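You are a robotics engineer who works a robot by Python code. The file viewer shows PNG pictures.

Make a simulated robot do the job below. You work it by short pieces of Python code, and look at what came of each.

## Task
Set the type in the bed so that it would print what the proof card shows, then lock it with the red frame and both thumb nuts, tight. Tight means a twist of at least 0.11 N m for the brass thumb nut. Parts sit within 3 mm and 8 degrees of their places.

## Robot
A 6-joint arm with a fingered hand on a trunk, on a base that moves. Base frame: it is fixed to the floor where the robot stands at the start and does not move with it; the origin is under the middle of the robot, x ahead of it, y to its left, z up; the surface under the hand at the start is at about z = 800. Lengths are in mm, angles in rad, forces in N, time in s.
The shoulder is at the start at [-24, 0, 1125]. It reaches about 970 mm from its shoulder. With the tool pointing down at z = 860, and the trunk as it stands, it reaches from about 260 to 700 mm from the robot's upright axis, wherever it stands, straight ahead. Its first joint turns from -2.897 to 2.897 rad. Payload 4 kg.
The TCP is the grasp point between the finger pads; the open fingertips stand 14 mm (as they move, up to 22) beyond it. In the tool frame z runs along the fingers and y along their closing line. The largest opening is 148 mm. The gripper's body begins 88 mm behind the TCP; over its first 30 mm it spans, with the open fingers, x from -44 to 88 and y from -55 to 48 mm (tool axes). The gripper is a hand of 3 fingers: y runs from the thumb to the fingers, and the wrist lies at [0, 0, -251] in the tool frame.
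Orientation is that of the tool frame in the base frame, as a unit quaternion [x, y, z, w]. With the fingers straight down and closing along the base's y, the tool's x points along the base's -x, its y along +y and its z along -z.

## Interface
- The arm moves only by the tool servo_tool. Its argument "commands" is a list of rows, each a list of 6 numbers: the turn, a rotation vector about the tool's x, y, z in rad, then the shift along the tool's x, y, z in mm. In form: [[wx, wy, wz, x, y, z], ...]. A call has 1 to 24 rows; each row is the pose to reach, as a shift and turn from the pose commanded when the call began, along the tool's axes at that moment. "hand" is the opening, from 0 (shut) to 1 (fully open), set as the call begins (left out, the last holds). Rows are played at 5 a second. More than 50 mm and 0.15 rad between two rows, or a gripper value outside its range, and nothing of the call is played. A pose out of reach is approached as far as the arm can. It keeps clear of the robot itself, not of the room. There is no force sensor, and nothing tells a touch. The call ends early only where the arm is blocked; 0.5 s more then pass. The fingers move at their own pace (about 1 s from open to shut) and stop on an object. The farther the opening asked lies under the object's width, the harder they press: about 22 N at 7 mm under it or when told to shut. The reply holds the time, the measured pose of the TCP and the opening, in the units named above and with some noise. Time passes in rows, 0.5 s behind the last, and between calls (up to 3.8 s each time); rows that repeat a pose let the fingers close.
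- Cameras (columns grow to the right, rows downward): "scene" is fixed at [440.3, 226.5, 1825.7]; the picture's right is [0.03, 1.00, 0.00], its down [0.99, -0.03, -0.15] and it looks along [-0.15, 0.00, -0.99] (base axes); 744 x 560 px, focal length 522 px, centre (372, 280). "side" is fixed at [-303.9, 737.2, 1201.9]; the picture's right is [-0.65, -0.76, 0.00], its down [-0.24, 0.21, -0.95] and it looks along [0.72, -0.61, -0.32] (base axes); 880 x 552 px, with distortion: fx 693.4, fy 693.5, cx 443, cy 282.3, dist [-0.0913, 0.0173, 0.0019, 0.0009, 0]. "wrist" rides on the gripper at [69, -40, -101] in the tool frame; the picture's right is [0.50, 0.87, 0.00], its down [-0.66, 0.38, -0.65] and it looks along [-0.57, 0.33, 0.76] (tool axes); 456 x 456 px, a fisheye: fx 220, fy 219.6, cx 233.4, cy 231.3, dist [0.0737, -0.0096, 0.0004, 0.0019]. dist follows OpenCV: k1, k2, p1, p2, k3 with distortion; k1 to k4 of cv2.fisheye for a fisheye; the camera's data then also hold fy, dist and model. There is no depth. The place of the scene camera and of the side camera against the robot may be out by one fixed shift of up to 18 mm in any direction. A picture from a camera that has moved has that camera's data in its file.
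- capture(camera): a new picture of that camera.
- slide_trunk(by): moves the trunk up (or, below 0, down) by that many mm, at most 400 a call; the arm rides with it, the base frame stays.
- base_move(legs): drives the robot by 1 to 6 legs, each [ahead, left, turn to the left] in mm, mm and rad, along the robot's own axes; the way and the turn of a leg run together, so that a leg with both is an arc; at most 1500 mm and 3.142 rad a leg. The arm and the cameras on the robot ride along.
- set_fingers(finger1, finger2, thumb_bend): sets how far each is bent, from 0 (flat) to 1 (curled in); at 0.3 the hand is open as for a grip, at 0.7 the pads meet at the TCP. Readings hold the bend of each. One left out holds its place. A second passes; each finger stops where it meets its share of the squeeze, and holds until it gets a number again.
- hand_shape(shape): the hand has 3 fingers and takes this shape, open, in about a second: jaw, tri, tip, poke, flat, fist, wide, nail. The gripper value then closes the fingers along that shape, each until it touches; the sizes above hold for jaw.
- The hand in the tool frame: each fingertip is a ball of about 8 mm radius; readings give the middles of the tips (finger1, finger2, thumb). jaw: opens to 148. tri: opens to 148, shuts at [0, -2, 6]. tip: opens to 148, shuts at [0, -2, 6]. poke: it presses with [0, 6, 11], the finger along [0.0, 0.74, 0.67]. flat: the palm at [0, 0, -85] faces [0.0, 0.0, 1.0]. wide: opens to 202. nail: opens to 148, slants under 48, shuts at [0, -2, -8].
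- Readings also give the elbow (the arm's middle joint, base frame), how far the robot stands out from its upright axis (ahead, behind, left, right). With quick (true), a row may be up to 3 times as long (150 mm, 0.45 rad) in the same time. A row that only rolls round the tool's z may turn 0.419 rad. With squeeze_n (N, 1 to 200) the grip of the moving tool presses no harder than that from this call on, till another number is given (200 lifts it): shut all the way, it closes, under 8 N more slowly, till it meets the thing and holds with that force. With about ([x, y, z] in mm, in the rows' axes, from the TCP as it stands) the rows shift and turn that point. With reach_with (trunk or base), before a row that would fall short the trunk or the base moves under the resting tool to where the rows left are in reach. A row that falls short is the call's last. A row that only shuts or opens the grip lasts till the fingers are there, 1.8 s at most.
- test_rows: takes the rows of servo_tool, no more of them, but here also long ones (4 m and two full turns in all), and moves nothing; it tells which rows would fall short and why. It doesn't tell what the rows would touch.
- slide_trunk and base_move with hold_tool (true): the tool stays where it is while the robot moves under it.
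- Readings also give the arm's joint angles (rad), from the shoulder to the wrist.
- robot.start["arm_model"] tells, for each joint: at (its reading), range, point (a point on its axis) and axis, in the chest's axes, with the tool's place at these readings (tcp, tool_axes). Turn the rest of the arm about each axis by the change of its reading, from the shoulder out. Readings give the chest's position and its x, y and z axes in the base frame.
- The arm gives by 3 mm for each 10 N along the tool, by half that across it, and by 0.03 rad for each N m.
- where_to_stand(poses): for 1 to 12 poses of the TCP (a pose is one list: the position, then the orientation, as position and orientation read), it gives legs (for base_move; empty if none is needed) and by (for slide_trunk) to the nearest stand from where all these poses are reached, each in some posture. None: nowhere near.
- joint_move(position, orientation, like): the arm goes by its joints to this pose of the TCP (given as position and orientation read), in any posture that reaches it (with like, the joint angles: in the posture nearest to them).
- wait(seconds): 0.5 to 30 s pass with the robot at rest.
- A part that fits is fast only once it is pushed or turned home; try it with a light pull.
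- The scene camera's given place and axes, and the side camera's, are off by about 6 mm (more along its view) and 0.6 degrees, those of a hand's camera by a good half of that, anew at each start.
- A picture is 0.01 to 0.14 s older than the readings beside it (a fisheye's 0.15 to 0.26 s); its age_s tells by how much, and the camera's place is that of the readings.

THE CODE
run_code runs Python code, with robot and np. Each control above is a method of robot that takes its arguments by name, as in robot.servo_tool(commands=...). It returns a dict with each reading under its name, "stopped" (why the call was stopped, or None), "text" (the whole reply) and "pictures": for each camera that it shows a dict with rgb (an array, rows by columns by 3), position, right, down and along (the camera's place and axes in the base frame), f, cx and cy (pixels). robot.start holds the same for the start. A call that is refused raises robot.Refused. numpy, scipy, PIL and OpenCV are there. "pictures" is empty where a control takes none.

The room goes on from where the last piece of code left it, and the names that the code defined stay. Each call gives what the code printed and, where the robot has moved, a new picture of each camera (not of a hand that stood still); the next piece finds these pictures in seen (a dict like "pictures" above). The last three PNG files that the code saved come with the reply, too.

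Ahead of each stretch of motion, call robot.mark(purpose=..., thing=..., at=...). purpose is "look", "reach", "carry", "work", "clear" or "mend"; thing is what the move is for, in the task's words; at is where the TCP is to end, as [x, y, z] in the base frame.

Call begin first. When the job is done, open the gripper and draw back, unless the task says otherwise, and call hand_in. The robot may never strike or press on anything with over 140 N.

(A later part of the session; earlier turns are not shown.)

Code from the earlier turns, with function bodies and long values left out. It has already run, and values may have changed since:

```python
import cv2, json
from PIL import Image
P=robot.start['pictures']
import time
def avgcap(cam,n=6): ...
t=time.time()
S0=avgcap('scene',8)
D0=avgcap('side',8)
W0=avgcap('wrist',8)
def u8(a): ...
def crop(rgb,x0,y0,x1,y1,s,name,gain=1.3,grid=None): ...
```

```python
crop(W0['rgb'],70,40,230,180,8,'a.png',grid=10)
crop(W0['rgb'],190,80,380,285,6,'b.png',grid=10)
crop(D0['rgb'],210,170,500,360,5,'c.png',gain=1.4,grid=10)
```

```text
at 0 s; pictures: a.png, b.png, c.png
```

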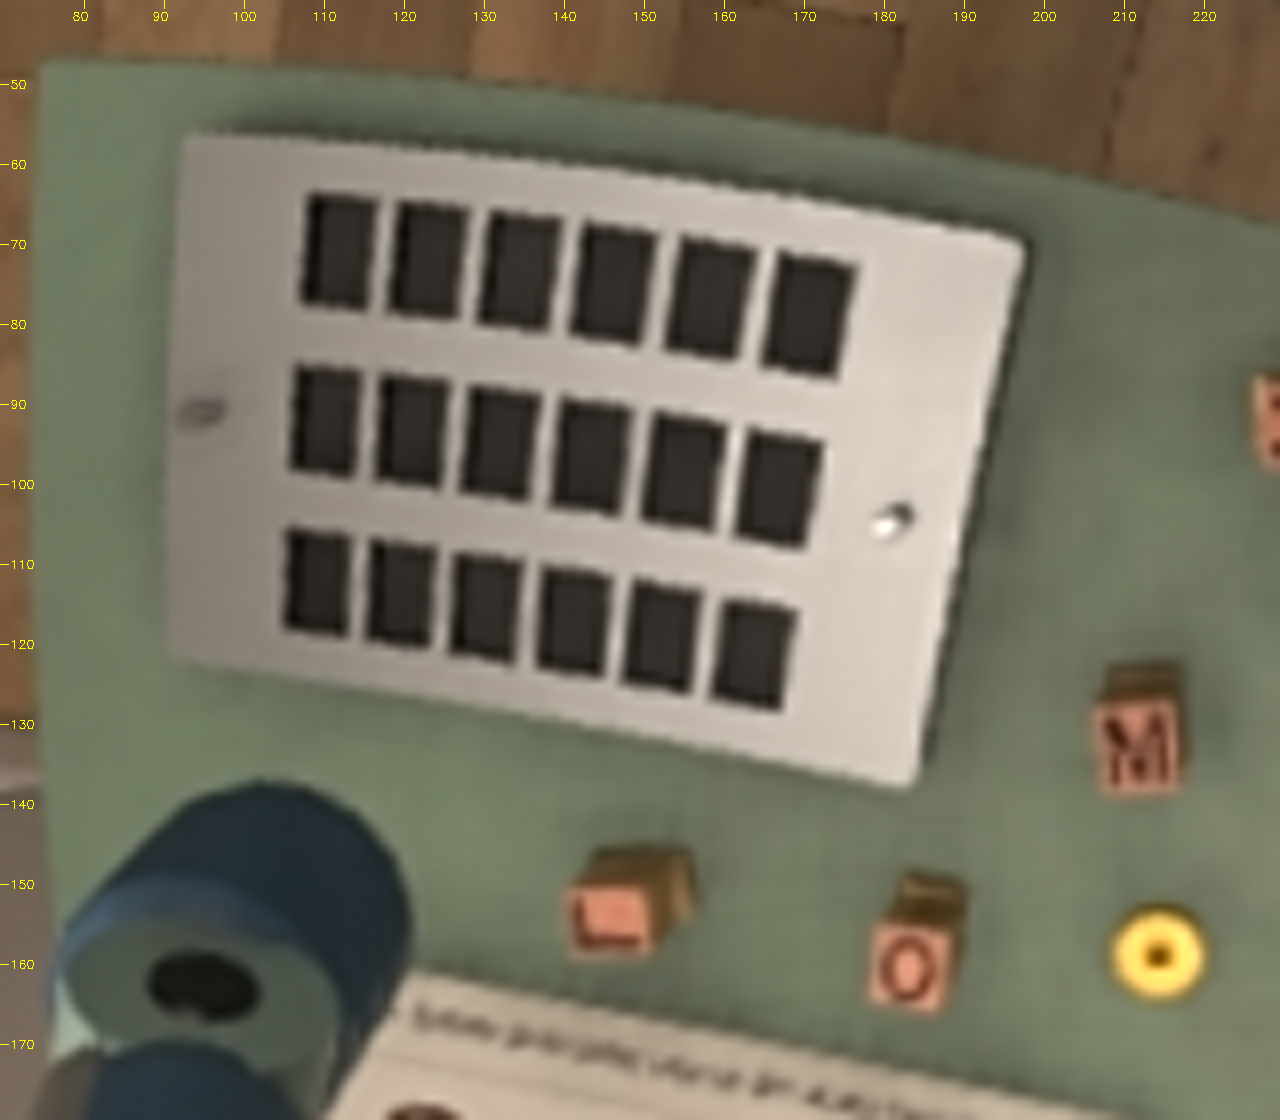

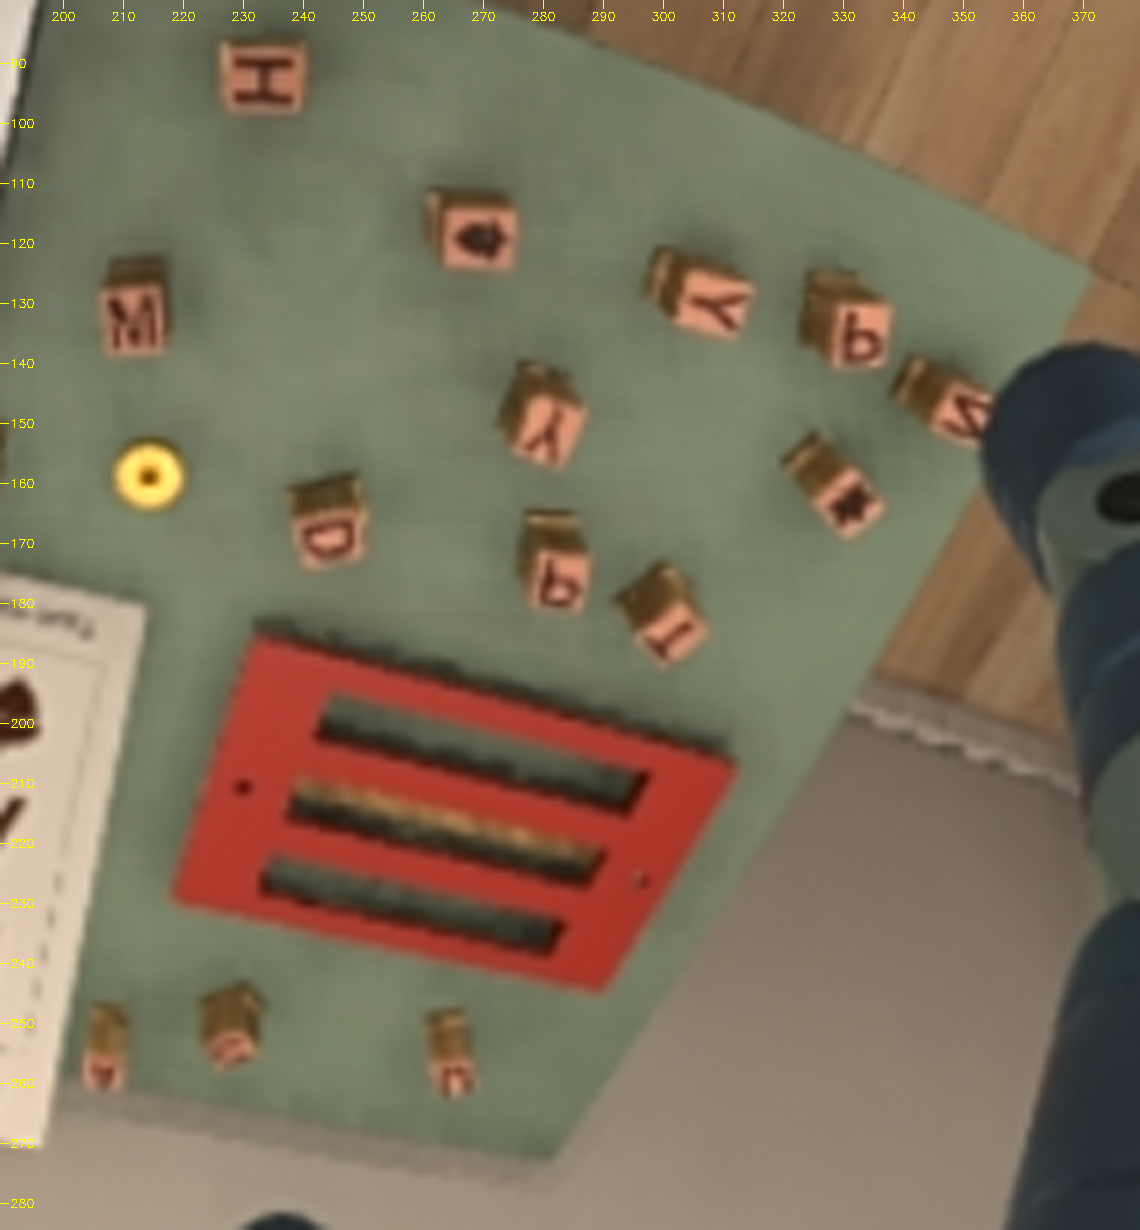

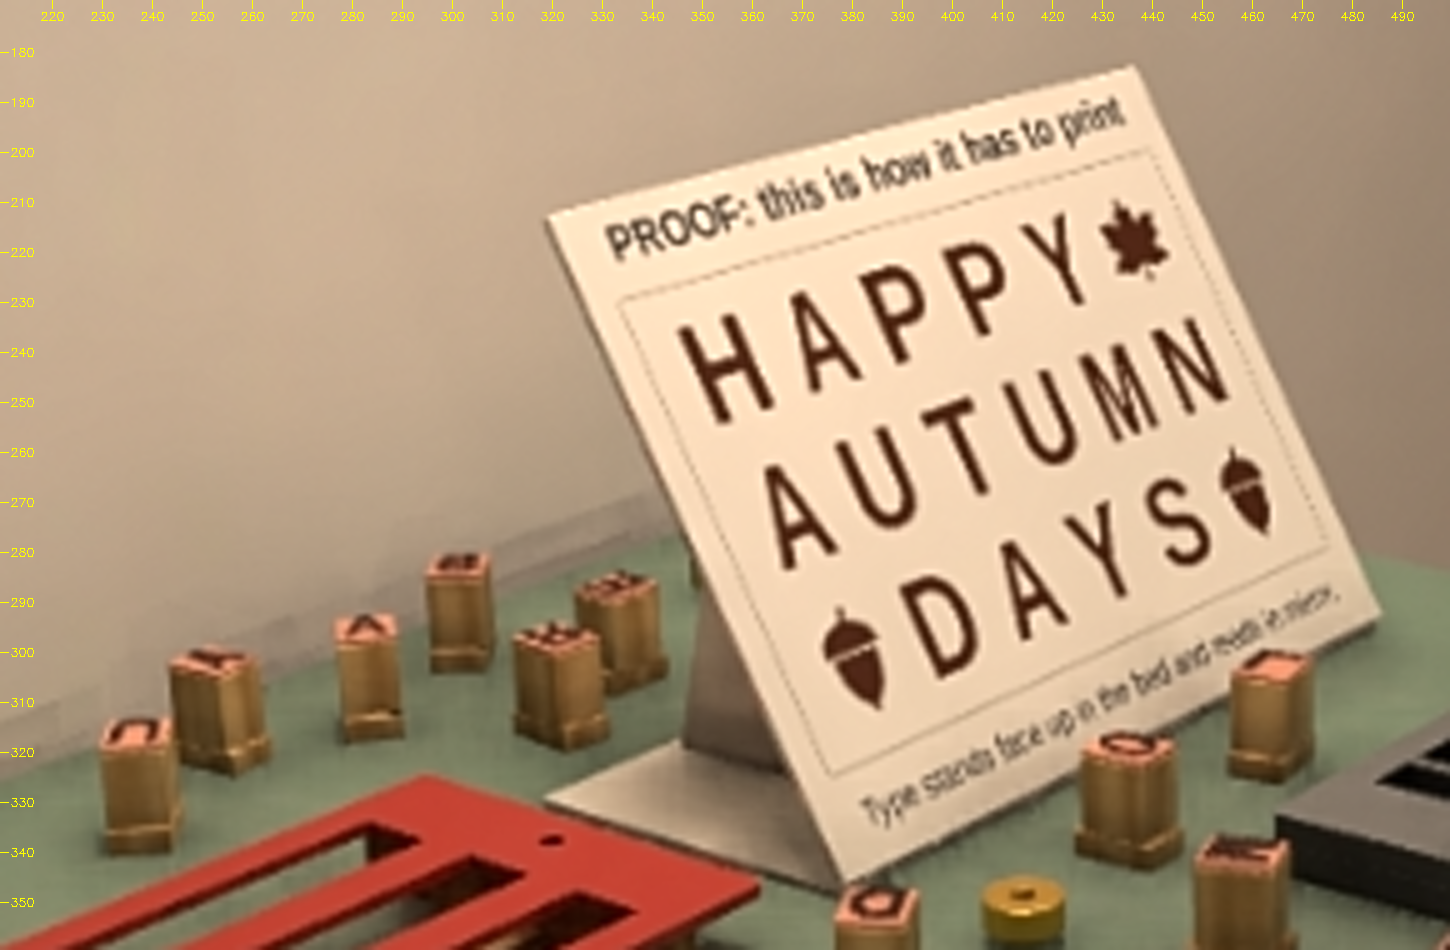

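```python
lib = r'''
import numpy as np, cv2
from scipy.spatial.transform import Rotation as Rot
from scipy.optimize import least_squares
from scipy import ndimage as ndi
from PIL import Image
def camR(p):
    R=np.array([p['right'],p['down'],p['along']]).T
    U,_,Vt=np.linalg.svd(R); return U@Vt
class Cam:
    def __init__(s,p,R=None,t=None):
        s.R=camR(p) if R is None else R; s.t=np.array(p['position'],float) if t is None else np.array(t,float)
        s.f=p['f']; s.fy=p.get('fy',p['f']); s.cx=p['cx']; s.cy=p['cy']; s.dist=p.get('dist'); s.model=p.get('model'); s.p={k:v for k,v in p.items() if k not in('rgb','r')}
    def mod(s,d):
        return Cam(s.p, s.R@Rot.from_rotvec(d[:3]).as_matrix(), s.t+s.R@np.array(d[3:6]))
    def proj(s,X):
        X=np.asarray(X,float); q=(X-s.t)@s.R
        if s.model=='fisheye':
            r=np.hypot(q[...,0],q[...,1])+1e-12; th=np.arctan2(r,q[...,2]); k=s.dist
            td=th*(1+k[0]*th**2+k[1]*th**4+k[2]*th**6+k[3]*th**8); x=q[...,0]/r*td; y=q[...,1]/r*td
        else:
            x=q[...,0]/q[...,2]; y=q[...,1]/q[...,2]
            if s.model=='radial':
                k1,k2,p1,p2,k3=s.dist; r2=x*x+y*y; g=1+k1*r2+k2*r2**2+k3*r2**3
                x,y=x*g+2*p1*x*y+p2*(r2+2*x*x), y*g+p1*(r2+2*y*y)+2*p2*x*y
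        return np.stack([s.f*x+s.cx-0.5, s.fy*y+s.cy-0.5],-1)
    def ray(s,uv):
        uv=np.asarray(uv,float); x=(uv[...,0]+0.5-s.cx)/s.f; y=(uv[...,1]+0.5-s.cy)/s.fy
        if s.model=='fisheye':
            td=np.hypot(x,y)+1e-12; th=td.copy(); k=s.dist
            for i in range(12): th=td/(1+k[0]*th**2+k[1]*th**4+k[2]*th**6+k[3]*th**8)
            d=np.stack([x/td*np.sin(th),y/td*np.sin(th),np.cos(th)],-1)
        else:
            if s.model=='radial':
                k1,k2,p1,p2,k3=s.dist; x0,y0=x.copy(),y.copy()
                for i in range(15):
                    r2=x*x+y*y; g=1+k1*r2+k2*r2**2+k3*r2**3
                    x,y=(x0-2*p1*x*y-p2*(r2+2*x*x))/g,(y0-p1*(r2+2*y*y)-2*p2*x*y)/g
            d=np.stack([x,y,np.ones_like(x)],-1); d/=np.linalg.norm(d,axis=-1,keepdims=True)
        return d@s.R.T
    def onz(s,uv,z):
        d=s.ray(uv); return s.t+d*((z-s.t[2])/d[...,2])[...,None]
def samp(img,uv):
    uv=np.asarray(uv,np.float64)
    if img.ndim==2: return ndi.map_coordinates(img,[uv[...,1],uv[...,0]],order=1,mode='nearest')
    return np.stack([ndi.map_coordinates(img[...,c],[uv[...,1],uv[...,0]],order=1,mode='nearest') for c in range(img.shape[2])],-1)
def Rz(a): c,s=np.cos(a),np.sin(a); return np.array([[c,-s,0],[s,c,0],[0,0,1.]])
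'''
open('lib.py','w').write(lib); exec(lib)
np.set_printoptions(precision=2,suppress=True,linewidth=160)
def px(c,X,Y): return np.array([c[0]+X/c[2]-0.5,c[1]+Y/c[2]-0.5])
cs1=(195,235,9);cd1=(420,280,7);cw1=(70,40,8);cs2=(380,295,8);cd2=(160,310,5);cw2=(190,80,6);cs3=(170,180,3.5);cd3=(210,170,5);cs4=(320,210,8);cs5=(235,395,5)
obs={}
def add(n,s=None,d=None,w=None):
    obs[n]={k:v for k,v in dict(s=s,d=d,w=w).items() if v is not None}
add('b_nr',px(cs1,70,351),px(cd1,1332,208),px(cw1,183,133))
add('b_nl',px(cs1,977,106),px(cd1,895,525),px(cw1,1028,242))
add('b_fl',px(cs1,1132,690),px(cd1,315,370),px(cw1,915,790))
add('b_fr',px(cs1,205,942),px(cd1,800,92),px(cw1,165,657))
add('f_nr',px(cs2,97,318),px(cd2,1012,180),px(cw2,256,632))
add('f_nl',px(cs2,900,92),px(cd2,402,482),px(cw2,738,764))
add('f_fl',px(cs2,1066,624),px(cd2,66,328),px(cw2,603,993))
add('f_fr',px(cs2,245,860),px(cd2,677,73),px(cw2,172,900))
add('f_hr',px(cs2,227,569),px(cd2,802,140),px(cw2,242,787))
add('f_hl',px(cs2,924,372),px(cd2,272,376),px(cw2,638,880))
add('c_bl',px(cs3,711,574),px(cd3,843,880),px(cw2,147,605))
add('c_tl',px(cs3,779,783),px(cd3,549,215),px(cw2,42,1147))
add('c_tr',px(cs3,186,955),px(cd3,1134,65))
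add('c_br',px(cs3,230,706),px(cd3,1382,613))
add('t_nr',px(cs3,21,333),np.array([634,314.]),px(cw1,42,61))
add('t_nl',px(cs3,1075,54),np.array([366,522.]),px(cw2,1095,268))
add('t_fl',px(cs3,1347,912),np.array([83,375.]),px(cw2,552,1160))
add('nut1',px(cs4,319,868),px(cd2,1273,194),px(cw1,1159,956))
add('stud_l',px(cs1,982,404),px(cd1,630,352),px(cw1,887,524))
add('stud_r',px(cs1,180,620),px(cd1,1037,100),px(cw1,190,415))
add('H',px(cs4,168,296),px(cd1,594,562),px(cw2,264,80))
add('M',px(cs4,183,645),px(cd1,268,420),px(cw2,135,322))
add('D',px(cs4,571,774),px(cd2,1127,204),px(cw2,330,540))
add('Y1',px(cs4,731,484),px(cd2,1158,345),px(cw2,549,434))
add('Y2',px(cs4,799,219),px(cd2,1261,476),px(cw2,714,304))
add('P1',px(cs4,888,657),px(cd2,924,330),px(cw2,560,579))
add('P2',px(cs4,993,140),px(cd2,1137,590),px(cw2,861,335))
add('T',px(cs4,1088,633),px(cd2,755,400),px(cw2,673,635))
add('leaf',px(cs4,1162,320),px(cd2,850,559),px(cw2,850,505))
add('N',px(cs4,1197,128),px(cd2,927,682))
add('ac1',None,px(cd1,215,683),px(cw2,481,237))
add('U1',px(cs5,1317,92),px(cd2,88,160),px(cw2,453,1078))
add('U2',px(cs5,1053,197),px(cd3,138,732),px(cw2,231,1049))
add('A1',px(cs5,940,321),px(cd3,215,662),px(cw2,104,1074))
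add('A2',px(cs5,802,311),px(cd3,366,627))
add('S',px(cs5,662,418),px(cd3,459,566))
add('L',px(cs1,862,985),px(cd1,312,163),px(cw1,610,920))
add('O',px(cs1,1218,868),px(cd1,110,275),px(cw1,910,967))
C0={'s':Cam(S0),'d':Cam(D0),'w':Cam(W0)}
def tri(o,C):
    A=np.zeros((3,3));b=np.zeros(3)
    for k,uv in o.items():
        d=C[k].ray(uv);M=np.eye(3)-np.outer(d,d);A+=M;b+=M@C[k].t
    return np.linalg.solve(A,b)
names=list(obs)
X0=np.array([tri(obs[n],C0) for n in names])
groups=[['b_nr','b_nl','b_fl','b_fr'],['f_nr','f_nl','f_fl','f_fr','f_hr','f_hl'],['t_nr','t_nl','t_fl'],['H','M','D','Y1','Y2','P1','P2','T','leaf','N','ac1','U1','U2','A1','A2','S','L','O']]
def res(x):
    C={k:C0[k].mod(x[6*i:6*i+6]) for i,k in enumerate('sdw')}
    X=x[18:].reshape(-1,3); r=[]
    for n,Xi in zip(names,X):
        for k,uv in obs[n].items(): r+=list((C[k].proj(Xi)-uv)/0.4)
    r+=list(x[0:3]/0.008)+list(x[3:6]/10)+list(x[6:9]/0.008)+list(x[9:12]/10)+list(x[12:15]/0.005)+list(x[15:18]/2.5)
    for g in groups:
        z=X[[names.index(n) for n in g],2]; r+=list((z-z.mean())/0.2)
    return np.array(r)
sol=least_squares(res,np.r_[np.zeros(18),X0.ravel()],loss='soft_l1',x_scale='jac')
C1={k:C0[k].mod(sol.x[6*i:6*i+6]) for i,k in enumerate('sdw')}
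XX=dict(zip(names,sol.x[18:].reshape(-1,3)))
print(sol.x[:18].reshape(3,6)*[57.3,57.3,57.3,1,1,1])
for n in names: print(n,XX[n],{k:np.round(C1[k].proj(XX[n])-uv,1).tolist() for k,uv in obs[n].items()})
```

```text
[[-0.28  1.06 -0.45 12.13  0.65 12.82]
 [ 0.04 -0.56  0.29 -6.46 13.86 -1.73]
 [-0.36 -0.14  0.14 -0.83  0.27 -1.1 ]]
b_nr [277.07 -61.1  822.18] {'s': [-0.0, 0.2], 'd': [0.1, -0.2], 'w': [0.3, -0.0]}
b_nl [228.24 131.71 822.23] {'s': [0.2, 0.1], 'd': [0.1, 0.2], 'w': [-0.2, -0.0]}
b_fl [353.77 162.82 822.17] {'s': [-0.1, -0.3], 'd': [-1.0, -0.2], 'w': [-0.2, -0.5]}
b_fr [402.49 -30.41 822.18] {'s': [0.1, 0.2], 'd': [0.3, -0.2], 'w': [0.3, 0.1]}
f_nr [401.32 297.05 824.7 ] {'s': [0.1, -0.0], 'd': [0.3, 0.3], 'w': [-0.1, 1.1]}
f_nl [352.53 489.89 824.64] {'s': [-0.2, -0.0], 'd': [0.1, -0.1], 'w': [0.6, 0.4]}
f_fl [478.14 520.94 824.66] {'s': [-0.5, -0.1], 'd': [-0.4, -0.3], 'w': [0.1, -0.3]}
f_fr [526.85 327.54 824.68] {'s': [0.2, -0.1], 'd': [0.0, 0.0], 'w': [-0.3, 0.2]}
f_hr [460.88 325.35 824.71] {'s': [-0.1, 0.2], 'd': [0.1, 0.2], 'w': [0.2, 0.0]}
f_hl [419.46 491.99 824.71] {'s': [0.0, 0.3], 'd': [0.2, 0.2], 'w': [0.2, 0.1]}
c_bl [417.45 260.87 809.16] {'s': [-0.1, 0.0], 'd': [0.2, 0.1], 'w': [0.2, 0.7]}
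c_tl [514.   284.51 981.25] {'s': [-0.3, -0.2], 'd': [-0.2, 0.0], 'w': [0.0, 0.1]}
c_tr [580.24  23.42 981.15] {'s': [-0.1, -0.1], 'd': [-0.2, 0.0]}
c_br [481.13   0.72 809.2 ] {'s': [-0.0, -0.0], 'd': [-0.0, 0.0]}
t_nr [ 274.24 -119.62  800.77] {'s': [-0.2, -0.0], 'd': [-0.4, -0.4], 'w': [0.2, -0.6]}
t_nl [125.27 478.33 800.87] {'s': [-0.1, -0.1], 'd': [0.1, 0.3], 'w': [-0.6, 0.6]}
t_fl [606.73 598.8  800.79] {'s': [-0.3, -0.1], 'd': [-0.4, -0.4], 'w': [0.1, -0.6]}
nut1 [368.62 236.85 814.64] {'s': [0.0, 0.1], 'd': [0.1, 0.0], 'w': [0.0, 0.0]}
stud_l [294.95 133.22 836.11] {'s': [-0.1, 0.2], 'd': [0.0, -0.0], 'w': [0.2, -0.1]}
stud_r [335.84 -32.45 837.07] {'s': [0.1, -0.2], 'd': [-0.0, 0.1], 'w': [-0.4, 0.1]}
H [233.24 203.99 835.21] {'s': [0.0, 0.3], 'd': [-0.1, 0.2], 'w': [-0.1, -0.3]}
M [316.42 205.93 835.19] {'s': [-0.0, -0.1], 'd': [-0.1, 0.3], 'w': [-0.3, -0.0]}
D [350.16 296.54 835.2 ] {'s': [0.0, 0.4], 'd': [0.0, 0.2], 'w': [0.0, -0.3]}
Y1 [281.55 336.78 835.21] {'s': [0.0, 0.2], 'd': [-0.1, 0.2], 'w': [-0.1, -0.3]}
Y2 [217.72 355.88 835.16] {'s': [0.3, 0.3], 'd': [0.2, 0.0], 'w': [0.0, -0.1]}
P1 [323.34 372.68 835.13] {'s': [0.2, -0.0], 'd': [0.2, -0.0], 'w': [-0.0, 0.4]}
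P2 [197.29 402.99 835.09] {'s': [-0.0, -0.7], 'd': [-0.1, -0.3], 'w': [-0.0, -0.0]}
T [318.53 420.25 835.12] {'s': [0.1, -0.2], 'd': [-0.1, -0.2], 'w': [-0.1, -0.1]}
leaf [243.96 440.97 835.2 ] {'s': [-0.3, 0.1], 'd': [-0.2, 0.1], 'w': [0.0, -0.2]}
N [195.77 452.98 835.05] {'s': [0.2, -0.5], 'd': [-0.0, -0.6]}
ac1 [240.91 282.85 835.16] {'d': [0.0, 0.0], 'w': [0.0, 0.1]}
U1 [550.3  487.33 835.14] {'s': [0.3, 0.1], 'd': [0.3, -0.0], 'w': [0.1, 0.1]}
U2 [584.54 388.03 835.18] {'s': [0.0, -0.0], 'd': [0.1, 0.3], 'w': [-0.2, 0.2]}
A1 [626.64 344.87 835.14] {'s': [-0.1, -0.1], 'd': [-0.2, -0.3], 'w': [-0.0, -0.3]}
A2 [622.17 295.71 835.18] {'s': [0.3, 0.2], 'd': [0.3, 0.2]}
S [657.37 244.16 835.14] {'s': [0.2, 0.1], 'd': [0.2, -0.1]}
L [414.75 107.66 835.12] {'s': [-0.0, -0.1], 'd': [0.0, -0.2], 'w': [0.1, 0.1]}
O [392.37 181.16 835.14] {'s': [-0.1, -0.2], 'd': [-0.0, -0.0], 'w': [-0.1, 0.2]}
at 0 s; pictures: none, as the robot has not moved
```

```python
def rect(img,cam,c,ang,z,w,h,s):
    # view from above; picture right = direction ang, picture up = ang+90deg
    u=(np.arange(int(w*s))+0.5)/s-w/2; v=h/2-(np.arange(int(h*s))+0.5)/s
    U,V=np.meshgrid(u,v); ca,sa=np.cos(ang),np.sin(ang)
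    X=np.stack([c[0]+U*ca-V*sa,c[1]+U*sa+V*ca,np.full_like(U,z)],-1)
    uv=cam.proj(X).astype(np.float32)
    return cv2.remap(np.asarray(img,np.float32),uv[...,0],uv[...,1],cv2.INTER_CUBIC)
bc=np.mean([XX[n] for n in groups[0]],0); e=(XX['b_nr']-XX['b_nl']+XX['b_fr']-XX['b_fl']); bang=np.arctan2(e[1],e[0]); print(bc,np.degrees(bang))
fc=np.mean([XX[n] for n in groups[1][:4]],0); e=(XX['f_nr']-XX['f_nl']+XX['f_fr']-XX['f_fl']); fang=np.arctan2(e[1],e[0]); print(fc,np.degrees(fang))
def edges(prof,s,off):
    g=np.gradient(ndi.gaussian_filter1d(prof,2)); a=np.abs(g); out=[]
    for i in range(1,len(g)-1):
        if a[i]>a[i-1] and a[i]>=a[i+1] and a[i]>0.3*a.max():
            d=(a[i-1]-a[i+1])/(2*(a[i-1]-2*a[i]+a[i+1])); out.append((i+d+0.5)/s-off)
    return np.array(out)
ims=[]
for k,I in zip('sdw',[S0,D0,W0]):
    im=rect(I['rgb'],C1[k],bc,bang,bc[2],220,150,4); ims.append(im)
    g=im.mean(2)
    print(k,edges(g[280:320].mean(0),4,110)); print(edges(g[:,472:502].mean(1),4,75))
im=rect(S0['rgb'],C1['s'],fc,fang,fc[2],220,150,4); ims.append(im); g=im[...,0]-im[...,1]
print('frame',edges(g[120:160].mean(0),4,110),edges(g[:,400:480].mean(1),4,75))
Image.fromarray(u8(1.3*np.vstack([np.hstack(ims[:2]),np.hstack(ims[2:])]))).save('a.png')
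crop(D0['rgb'],325,410,435,490,12,'b.png',gain=2,grid=5)
crop(D0['rgb'],395,335,435,370,24,'c.png',gain=2,grid=5)
```

```text
[315.39  50.76 822.19] -75.81737006048336
[439.71 408.86 824.67] -75.83337032567832
s [-99.75 -85.6  -64.99 -47.09 -42.52 -24.52 -19.95  -2.07   2.66  20.54  25.25  43.12  47.68  65.64 100.23]
[-64.89 -52.55 -26.8  -12.72  13.1   27.19  52.93  65.22]
d [-98.64 -64.1  -46.27 -40.84 -23.71 -18.38  -1.73   3.87  20.7   26.88  43.56  49.46  65.81  84.28  96.42]
[-53.21 -27.13 -13.07  12.96  26.94  52.6   65.03]
w [-99.31 -87.67 -83.73 -64.95 -46.74 -42.58 -24.4  -20.11  -2.     2.94  20.42  25.43  42.9   47.98  65.64]
[-65.47 -53.2  -27.21 -13.26  12.59  26.58  52.52  64.59]
frame [-99.96 -66.03  66.78 100.36] [-65.29 -51.38 -28.88 -11.98  11.59  28.38  50.99  64.89]
at 0 s; pictures: a.png, b.png, c.png
```

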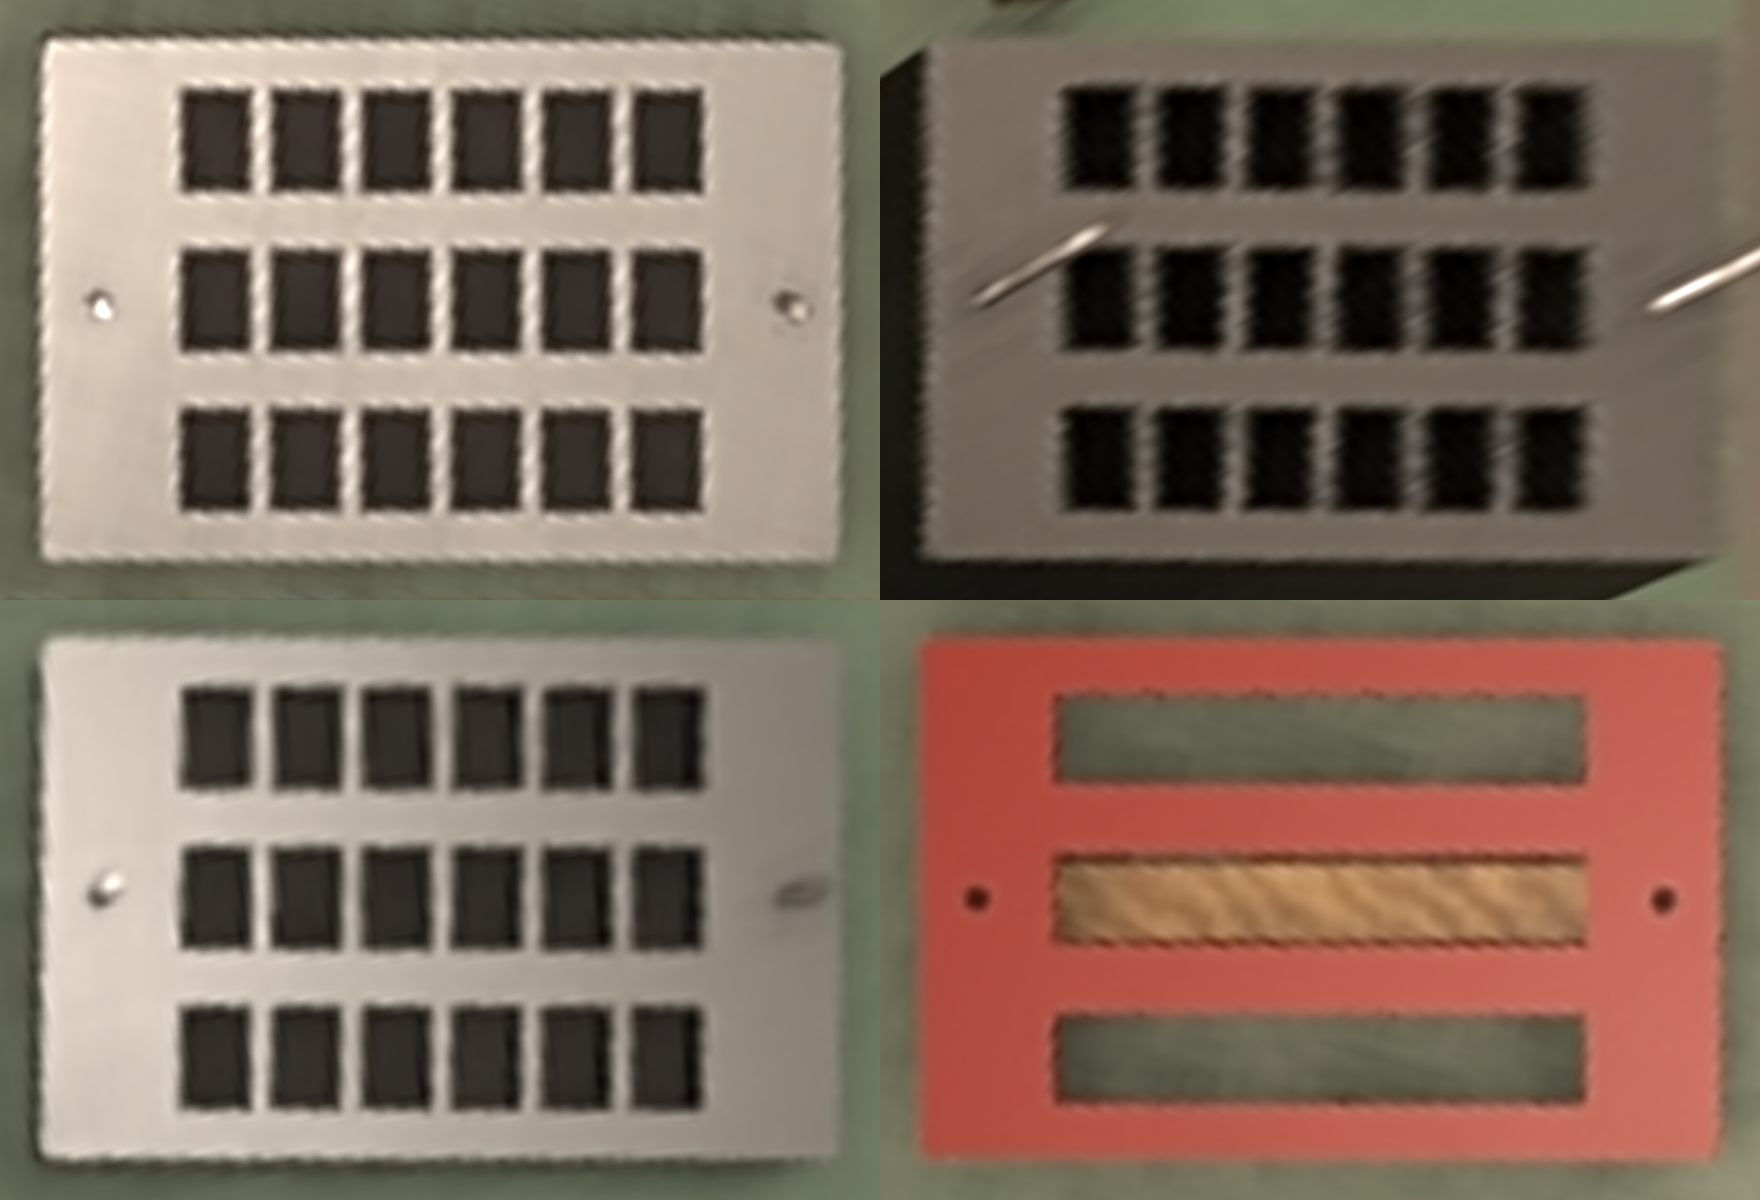

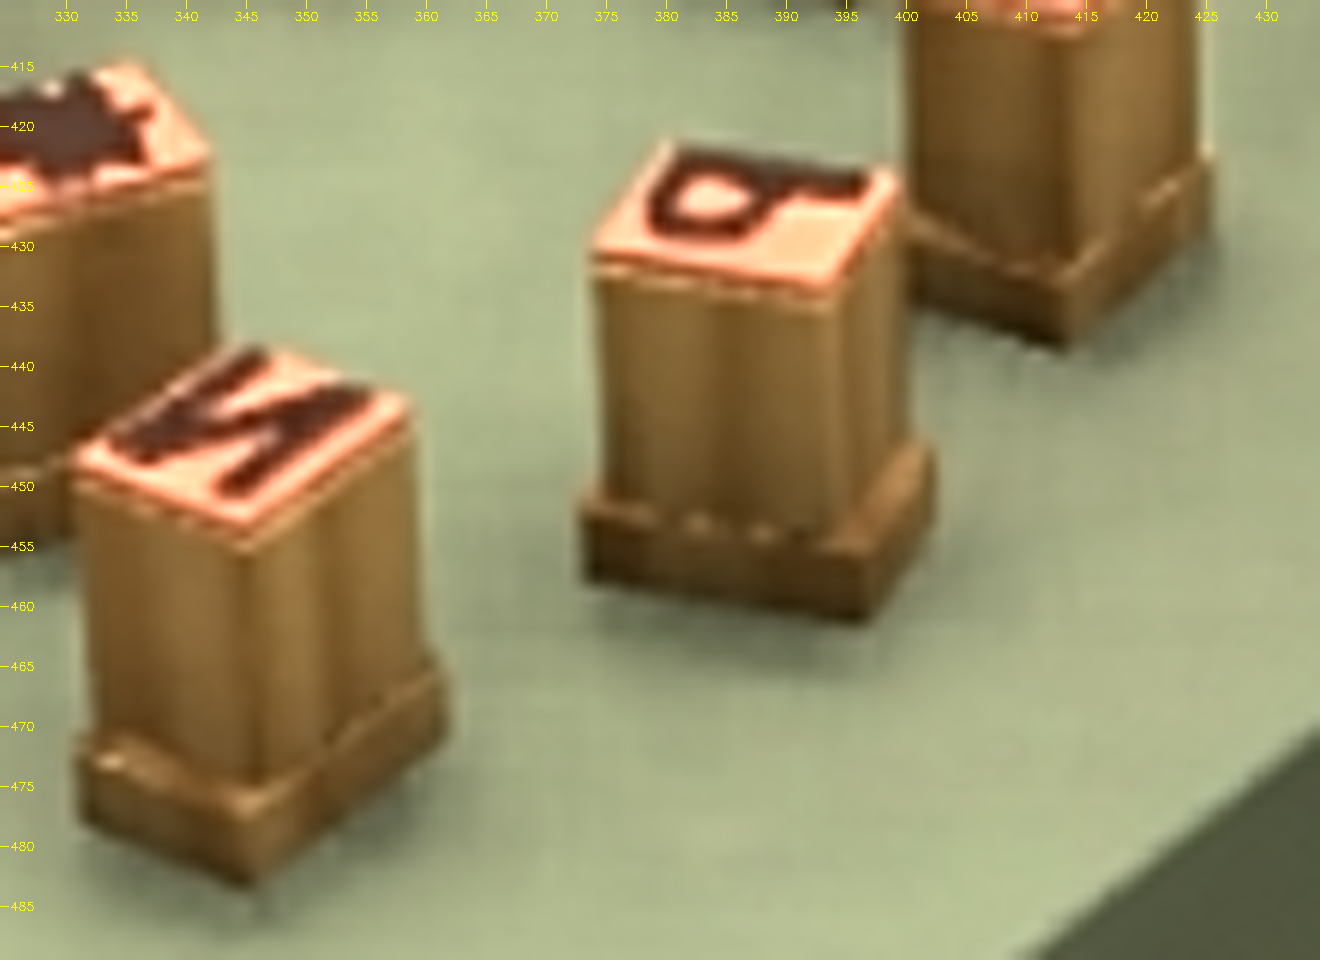

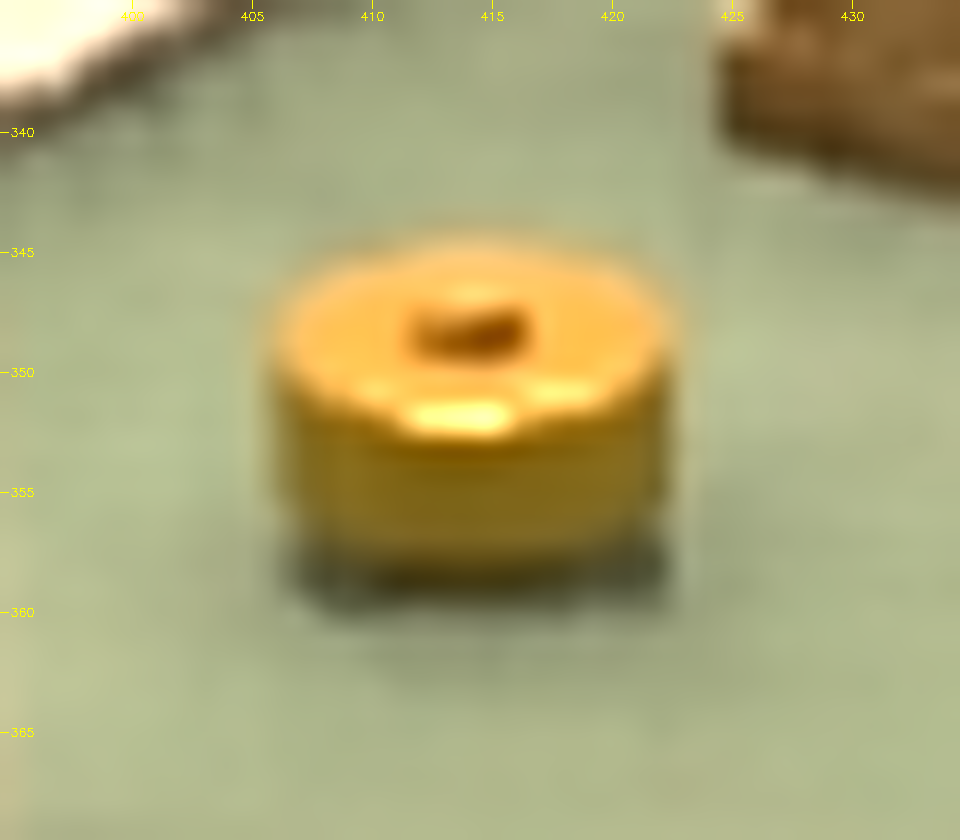

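```python
c=(325,410,12); Cd=C1['d']
for top,bot,ft in [([(75,457),(245,525),(412,402),(262,342)],[(80,820),(250,885),(450,738)],[(78,742),(248,805),(450,668)]),([(590,250),(835,285),(900,175),(670,140)],[(582,582),(873,626),(936,520)],[(582,505),(870,548),(934,450)])]:
    T=np.array([Cd.onz(px(c,*p),835.2) for p in top]); B=np.array([Cd.onz(px(c,*p),800.8) for p in bot])
    print(np.linalg.norm(T-np.roll(T,1,0),axis=1),np.linalg.norm(np.diff(B,axis=0),axis=1),T.mean(0),(B[0]+B[2])/2)
    for b,f in zip(B,ft):
        zs=np.arange(800,815,0.1); print('foot h',zs[np.argmin([np.linalg.norm(Cd.proj([b[0],b[1],z])-px(c,*f)) for z in zs])]-800.8)
tp={n:XX[n][:2].copy() for n in groups[3]}
tp['A3']=C1['s'].onz(px(cs5,100,406),835.2)[:2]; tp['ac2']=C1['s'].onz(px(cs5,181,539),835.2)[:2]; tp['R']=C1['s'].onz(px(cs5,690,187),835.2)[:2]; tp['E']=C1['s'].onz(px(cs5,583,272),835.2)[:2]
nut2=C1['s'].onz(px(cs5,383,419),814.6); print(nut2)
tiles=[]
for n,p in tp.items():
    I,k=(W0,'w') if n=='ac1' else (S0,'s')
    im=u8(1.3*rect(I['rgb'],C1[k],p,-np.pi/2,835.2,40,40,6)); cv2.putText(im,n,(3,18),0,0.6,(255,255,0),1); tiles.append(im)
while len(tiles)%6: tiles.append(np.zeros_like(tiles[0]))
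Image.fromarray(np.vstack([np.hstack(tiles[i:i+6]) for i in range(0,len(tiles),6)])).save('a.png')
im=u8(1.3*rect(S0['rgb'],C1['s'],(440,240),-np.pi/2,835.2,780,680,1.7)); Image.fromarray(im).save('b.png')
print(tp)
```

```text
[21.27 17.69 20.97 16.  ] [17.32 24.61] [195.17 452.94 835.2 ] [198.08 451.79 800.8 ]
foot h 7.300000000001887
foot h 7.500000000001933
foot h 6.700000000001751
[18.56 21.29 18.07 20.59] [25.8  16.69] [197.13 402.94 835.2 ] [199.62 401.52 800.8 ]
foot h 7.500000000001933
foot h 7.500000000001933
foot h 6.900000000001796
[659.1 142.  814.6]
{'H': array([233.24, 203.99]), 'M': array([316.42, 205.93]), 'D': array([350.16, 296.54]), 'Y1': array([281.55, 336.78]), 'Y2': array([217.72, 355.88]), 'P1': array([323.34, 372.68]), 'P2': array([197.29, 402.99]), 'T': array([318.53, 420.25]), 'leaf': array([243.96, 440.97]), 'N': array([195.77, 452.98]), 'ac1': array([240.91, 282.85]), 'U1': array([550.3 , 487.33]), 'U2': array([584.54, 388.03]), 'A1': array([626.64, 344.87]), 'A2': array([622.17, 295.71]), 'S': array([657.37, 244.16]), 'L': array([414.75, 107.66]), 'O': array([392.37, 181.16]), 'A3': array([647.06,  43.12]), 'ac2': array([693.21,  72.04]), 'R': array([577.26, 255.96]), 'E': array([605.9 , 216.54])}
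at 0 s; pictures: a.png, b.png
```

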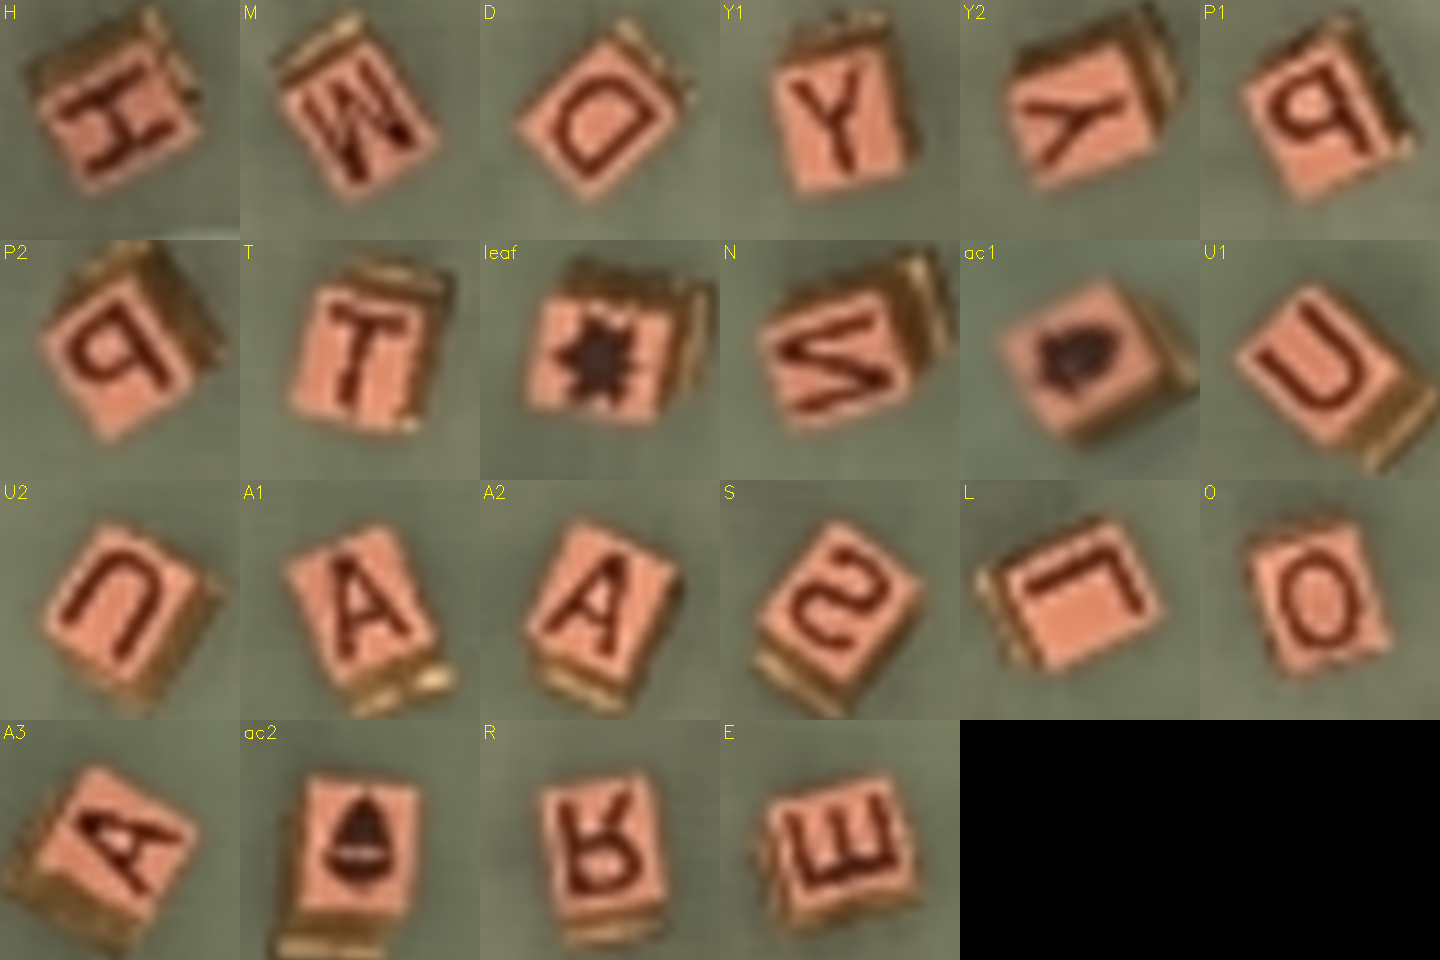

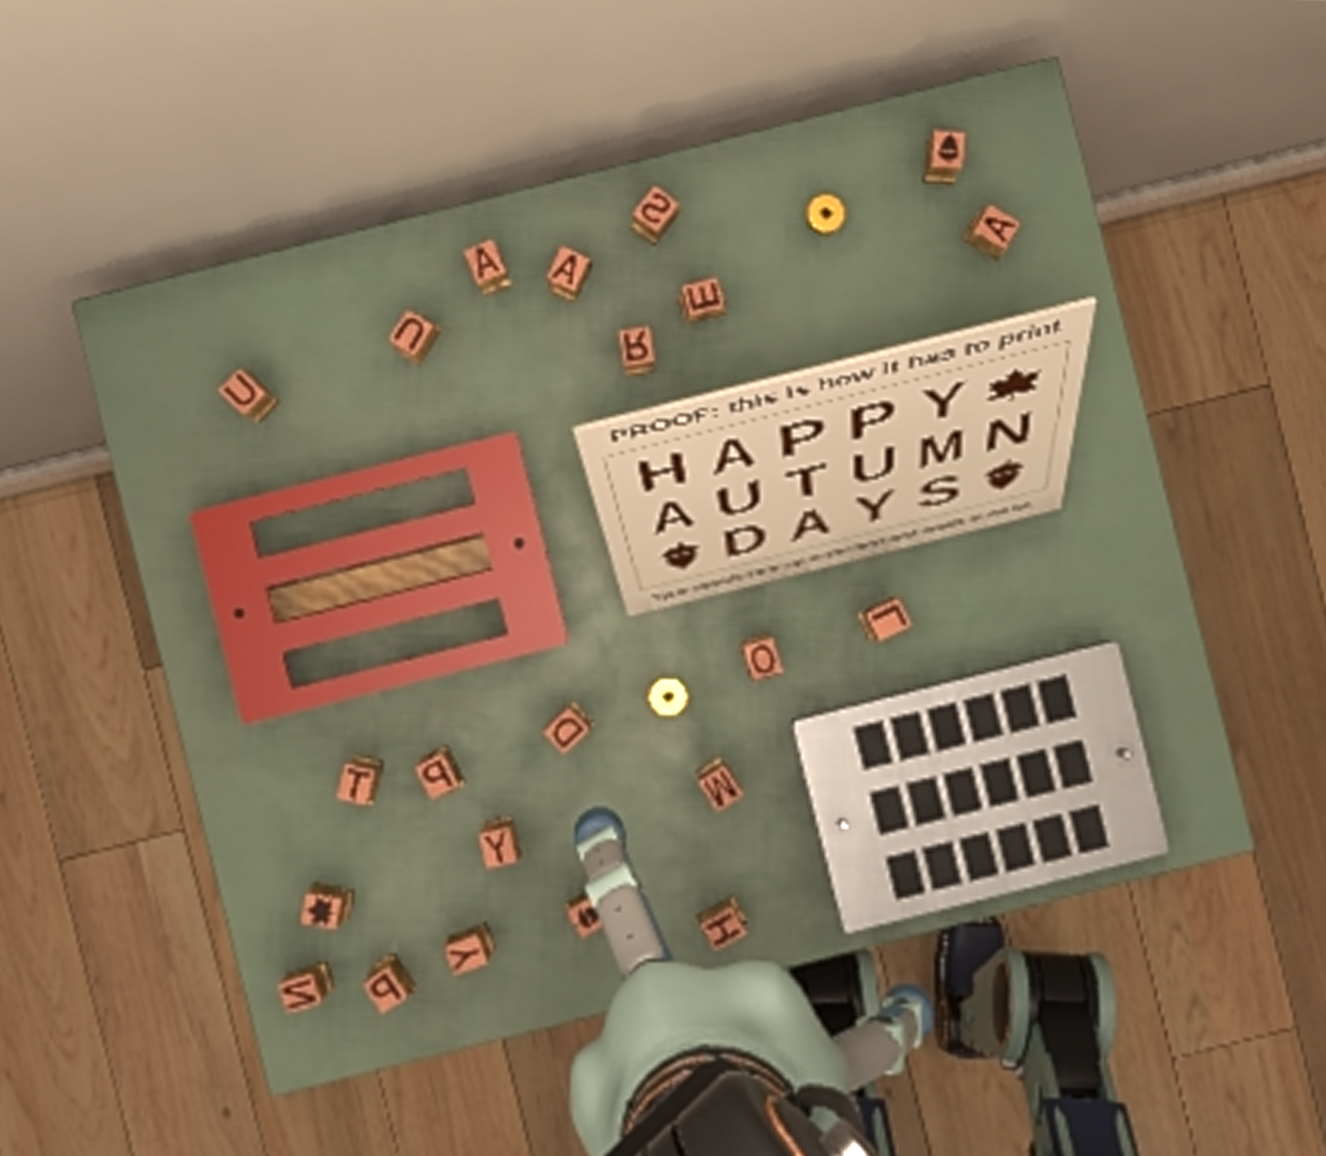

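```python
a0=np.radians(14.18); ev=np.array([np.cos(a0),np.sin(a0),0]); eu=np.array([np.sin(a0),-np.cos(a0),0])
def uv_(p): p=np.asarray(p); return np.array([p[:2]@eu[:2],p[:2]@ev[:2]])
crop(S0['rgb'],530,320,744,450,6,'a.png',grid=10)
crop(S0['rgb'],0,440,260,560,5,'b.png',grid=10)
crop(D0['rgb'],360,0,600,130,6,'c.png',grid=10,gain=1.8)
for n in ['t_nr','t_nl','t_fl','c_tl','c_tr','c_bl','c_br']: print(n,uv_(XX[n]))
for n,p in tp.items(): print(n,uv_(p),np.hypot(*p).round())
R0=Rot.from_quat([0,1,0,0]).as_matrix()
def Rg(gam): return Rz(np.radians(gam-210))@R0
def quat(R): return Rot.from_matrix(R).as_quat().tolist()
poses=[[*tp['U1'],836,*quat(Rg(197))],[*tp['A1'],836,*quat(Rg(172))],[*tp['ac2'],836,*quat(Rg(207))],[*tp['S'],836,*quat(Rg(112))],[*tp['H'],836,*quat(Rg(90))],[262,95,850,*quat(Rg(164))],[290,-15,850,*quat(Rg(164))],[*tp['A3'],1040,*quat(Rg(90))],[*tp['ac2'],1040,*quat(Rg(207))]]
poses=[[float(x) for x in p] for p in poses]
r=robot.where_to_stand(poses=poses); print(r['text'])
for p in poses: print(robot.where_to_stand(poses=[p])['text'])
```

```text
t_nr [183.16 236.58]
t_nl [-433.07  238.63]
t_fl [-431.93  734.93]
c_tl [-149.93  568.04]
c_tr [119.44 568.3 ]
c_bl [-150.66  468.64]
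c_br [117.16 466.65]
H [-140.63  276.11] 310.0
M [-122.14  357.23] 378.0
D [-201.73  412.14] 459.0
Y1 [-257.55  355.48] 439.0
Y2 [-291.7   298.27] 417.0
P1 [-282.11  404.79] 493.0
P2 [-342.39  289.99] 449.0
T [-329.42  411.77] 527.0
leaf [-367.77  344.55] 504.0
N [-391.22  300.77] 493.0
ac1 [-215.22  302.86] 372.0
U1 [-337.68  652.92] 735.0
U2 [-233.01  661.79] 702.0
A1 [-180.85  692.03] 715.0
A2 [-134.29  675.65] 689.0
S [-75.69 697.16] 701.0
L [ -2.78 428.48] 428.0
O [-79.52 424.79] 432.0
A3 [116.7  637.91] 648.0
ac2 [ 99.97 689.74] 697.0
R [-106.75  622.37] 631.0
E [-61.51 640.49] 643.0
legs: None
by: None
legs: [[75.0, 150.0, 0.0]]
by: 0.0
legs: [[75.0, 150.0, 0.0]]
by: 0.0
legs: [[450.0, -375.0, 0.0]]
by: 0.0
legs: [[75.0, 150.0, 0.0]]
by: 0.0
legs: []
by: 0.0
legs: []
by: 0.0
legs: []
by: 0.0
legs: [[75.0, 150.0, 0.0]]
by: 0.0
legs: [[450.0, -375.0, 0.0]]
by: 0.0
at 0 s; pictures: scene, wrist, side, a.png, b.png, c.png
```

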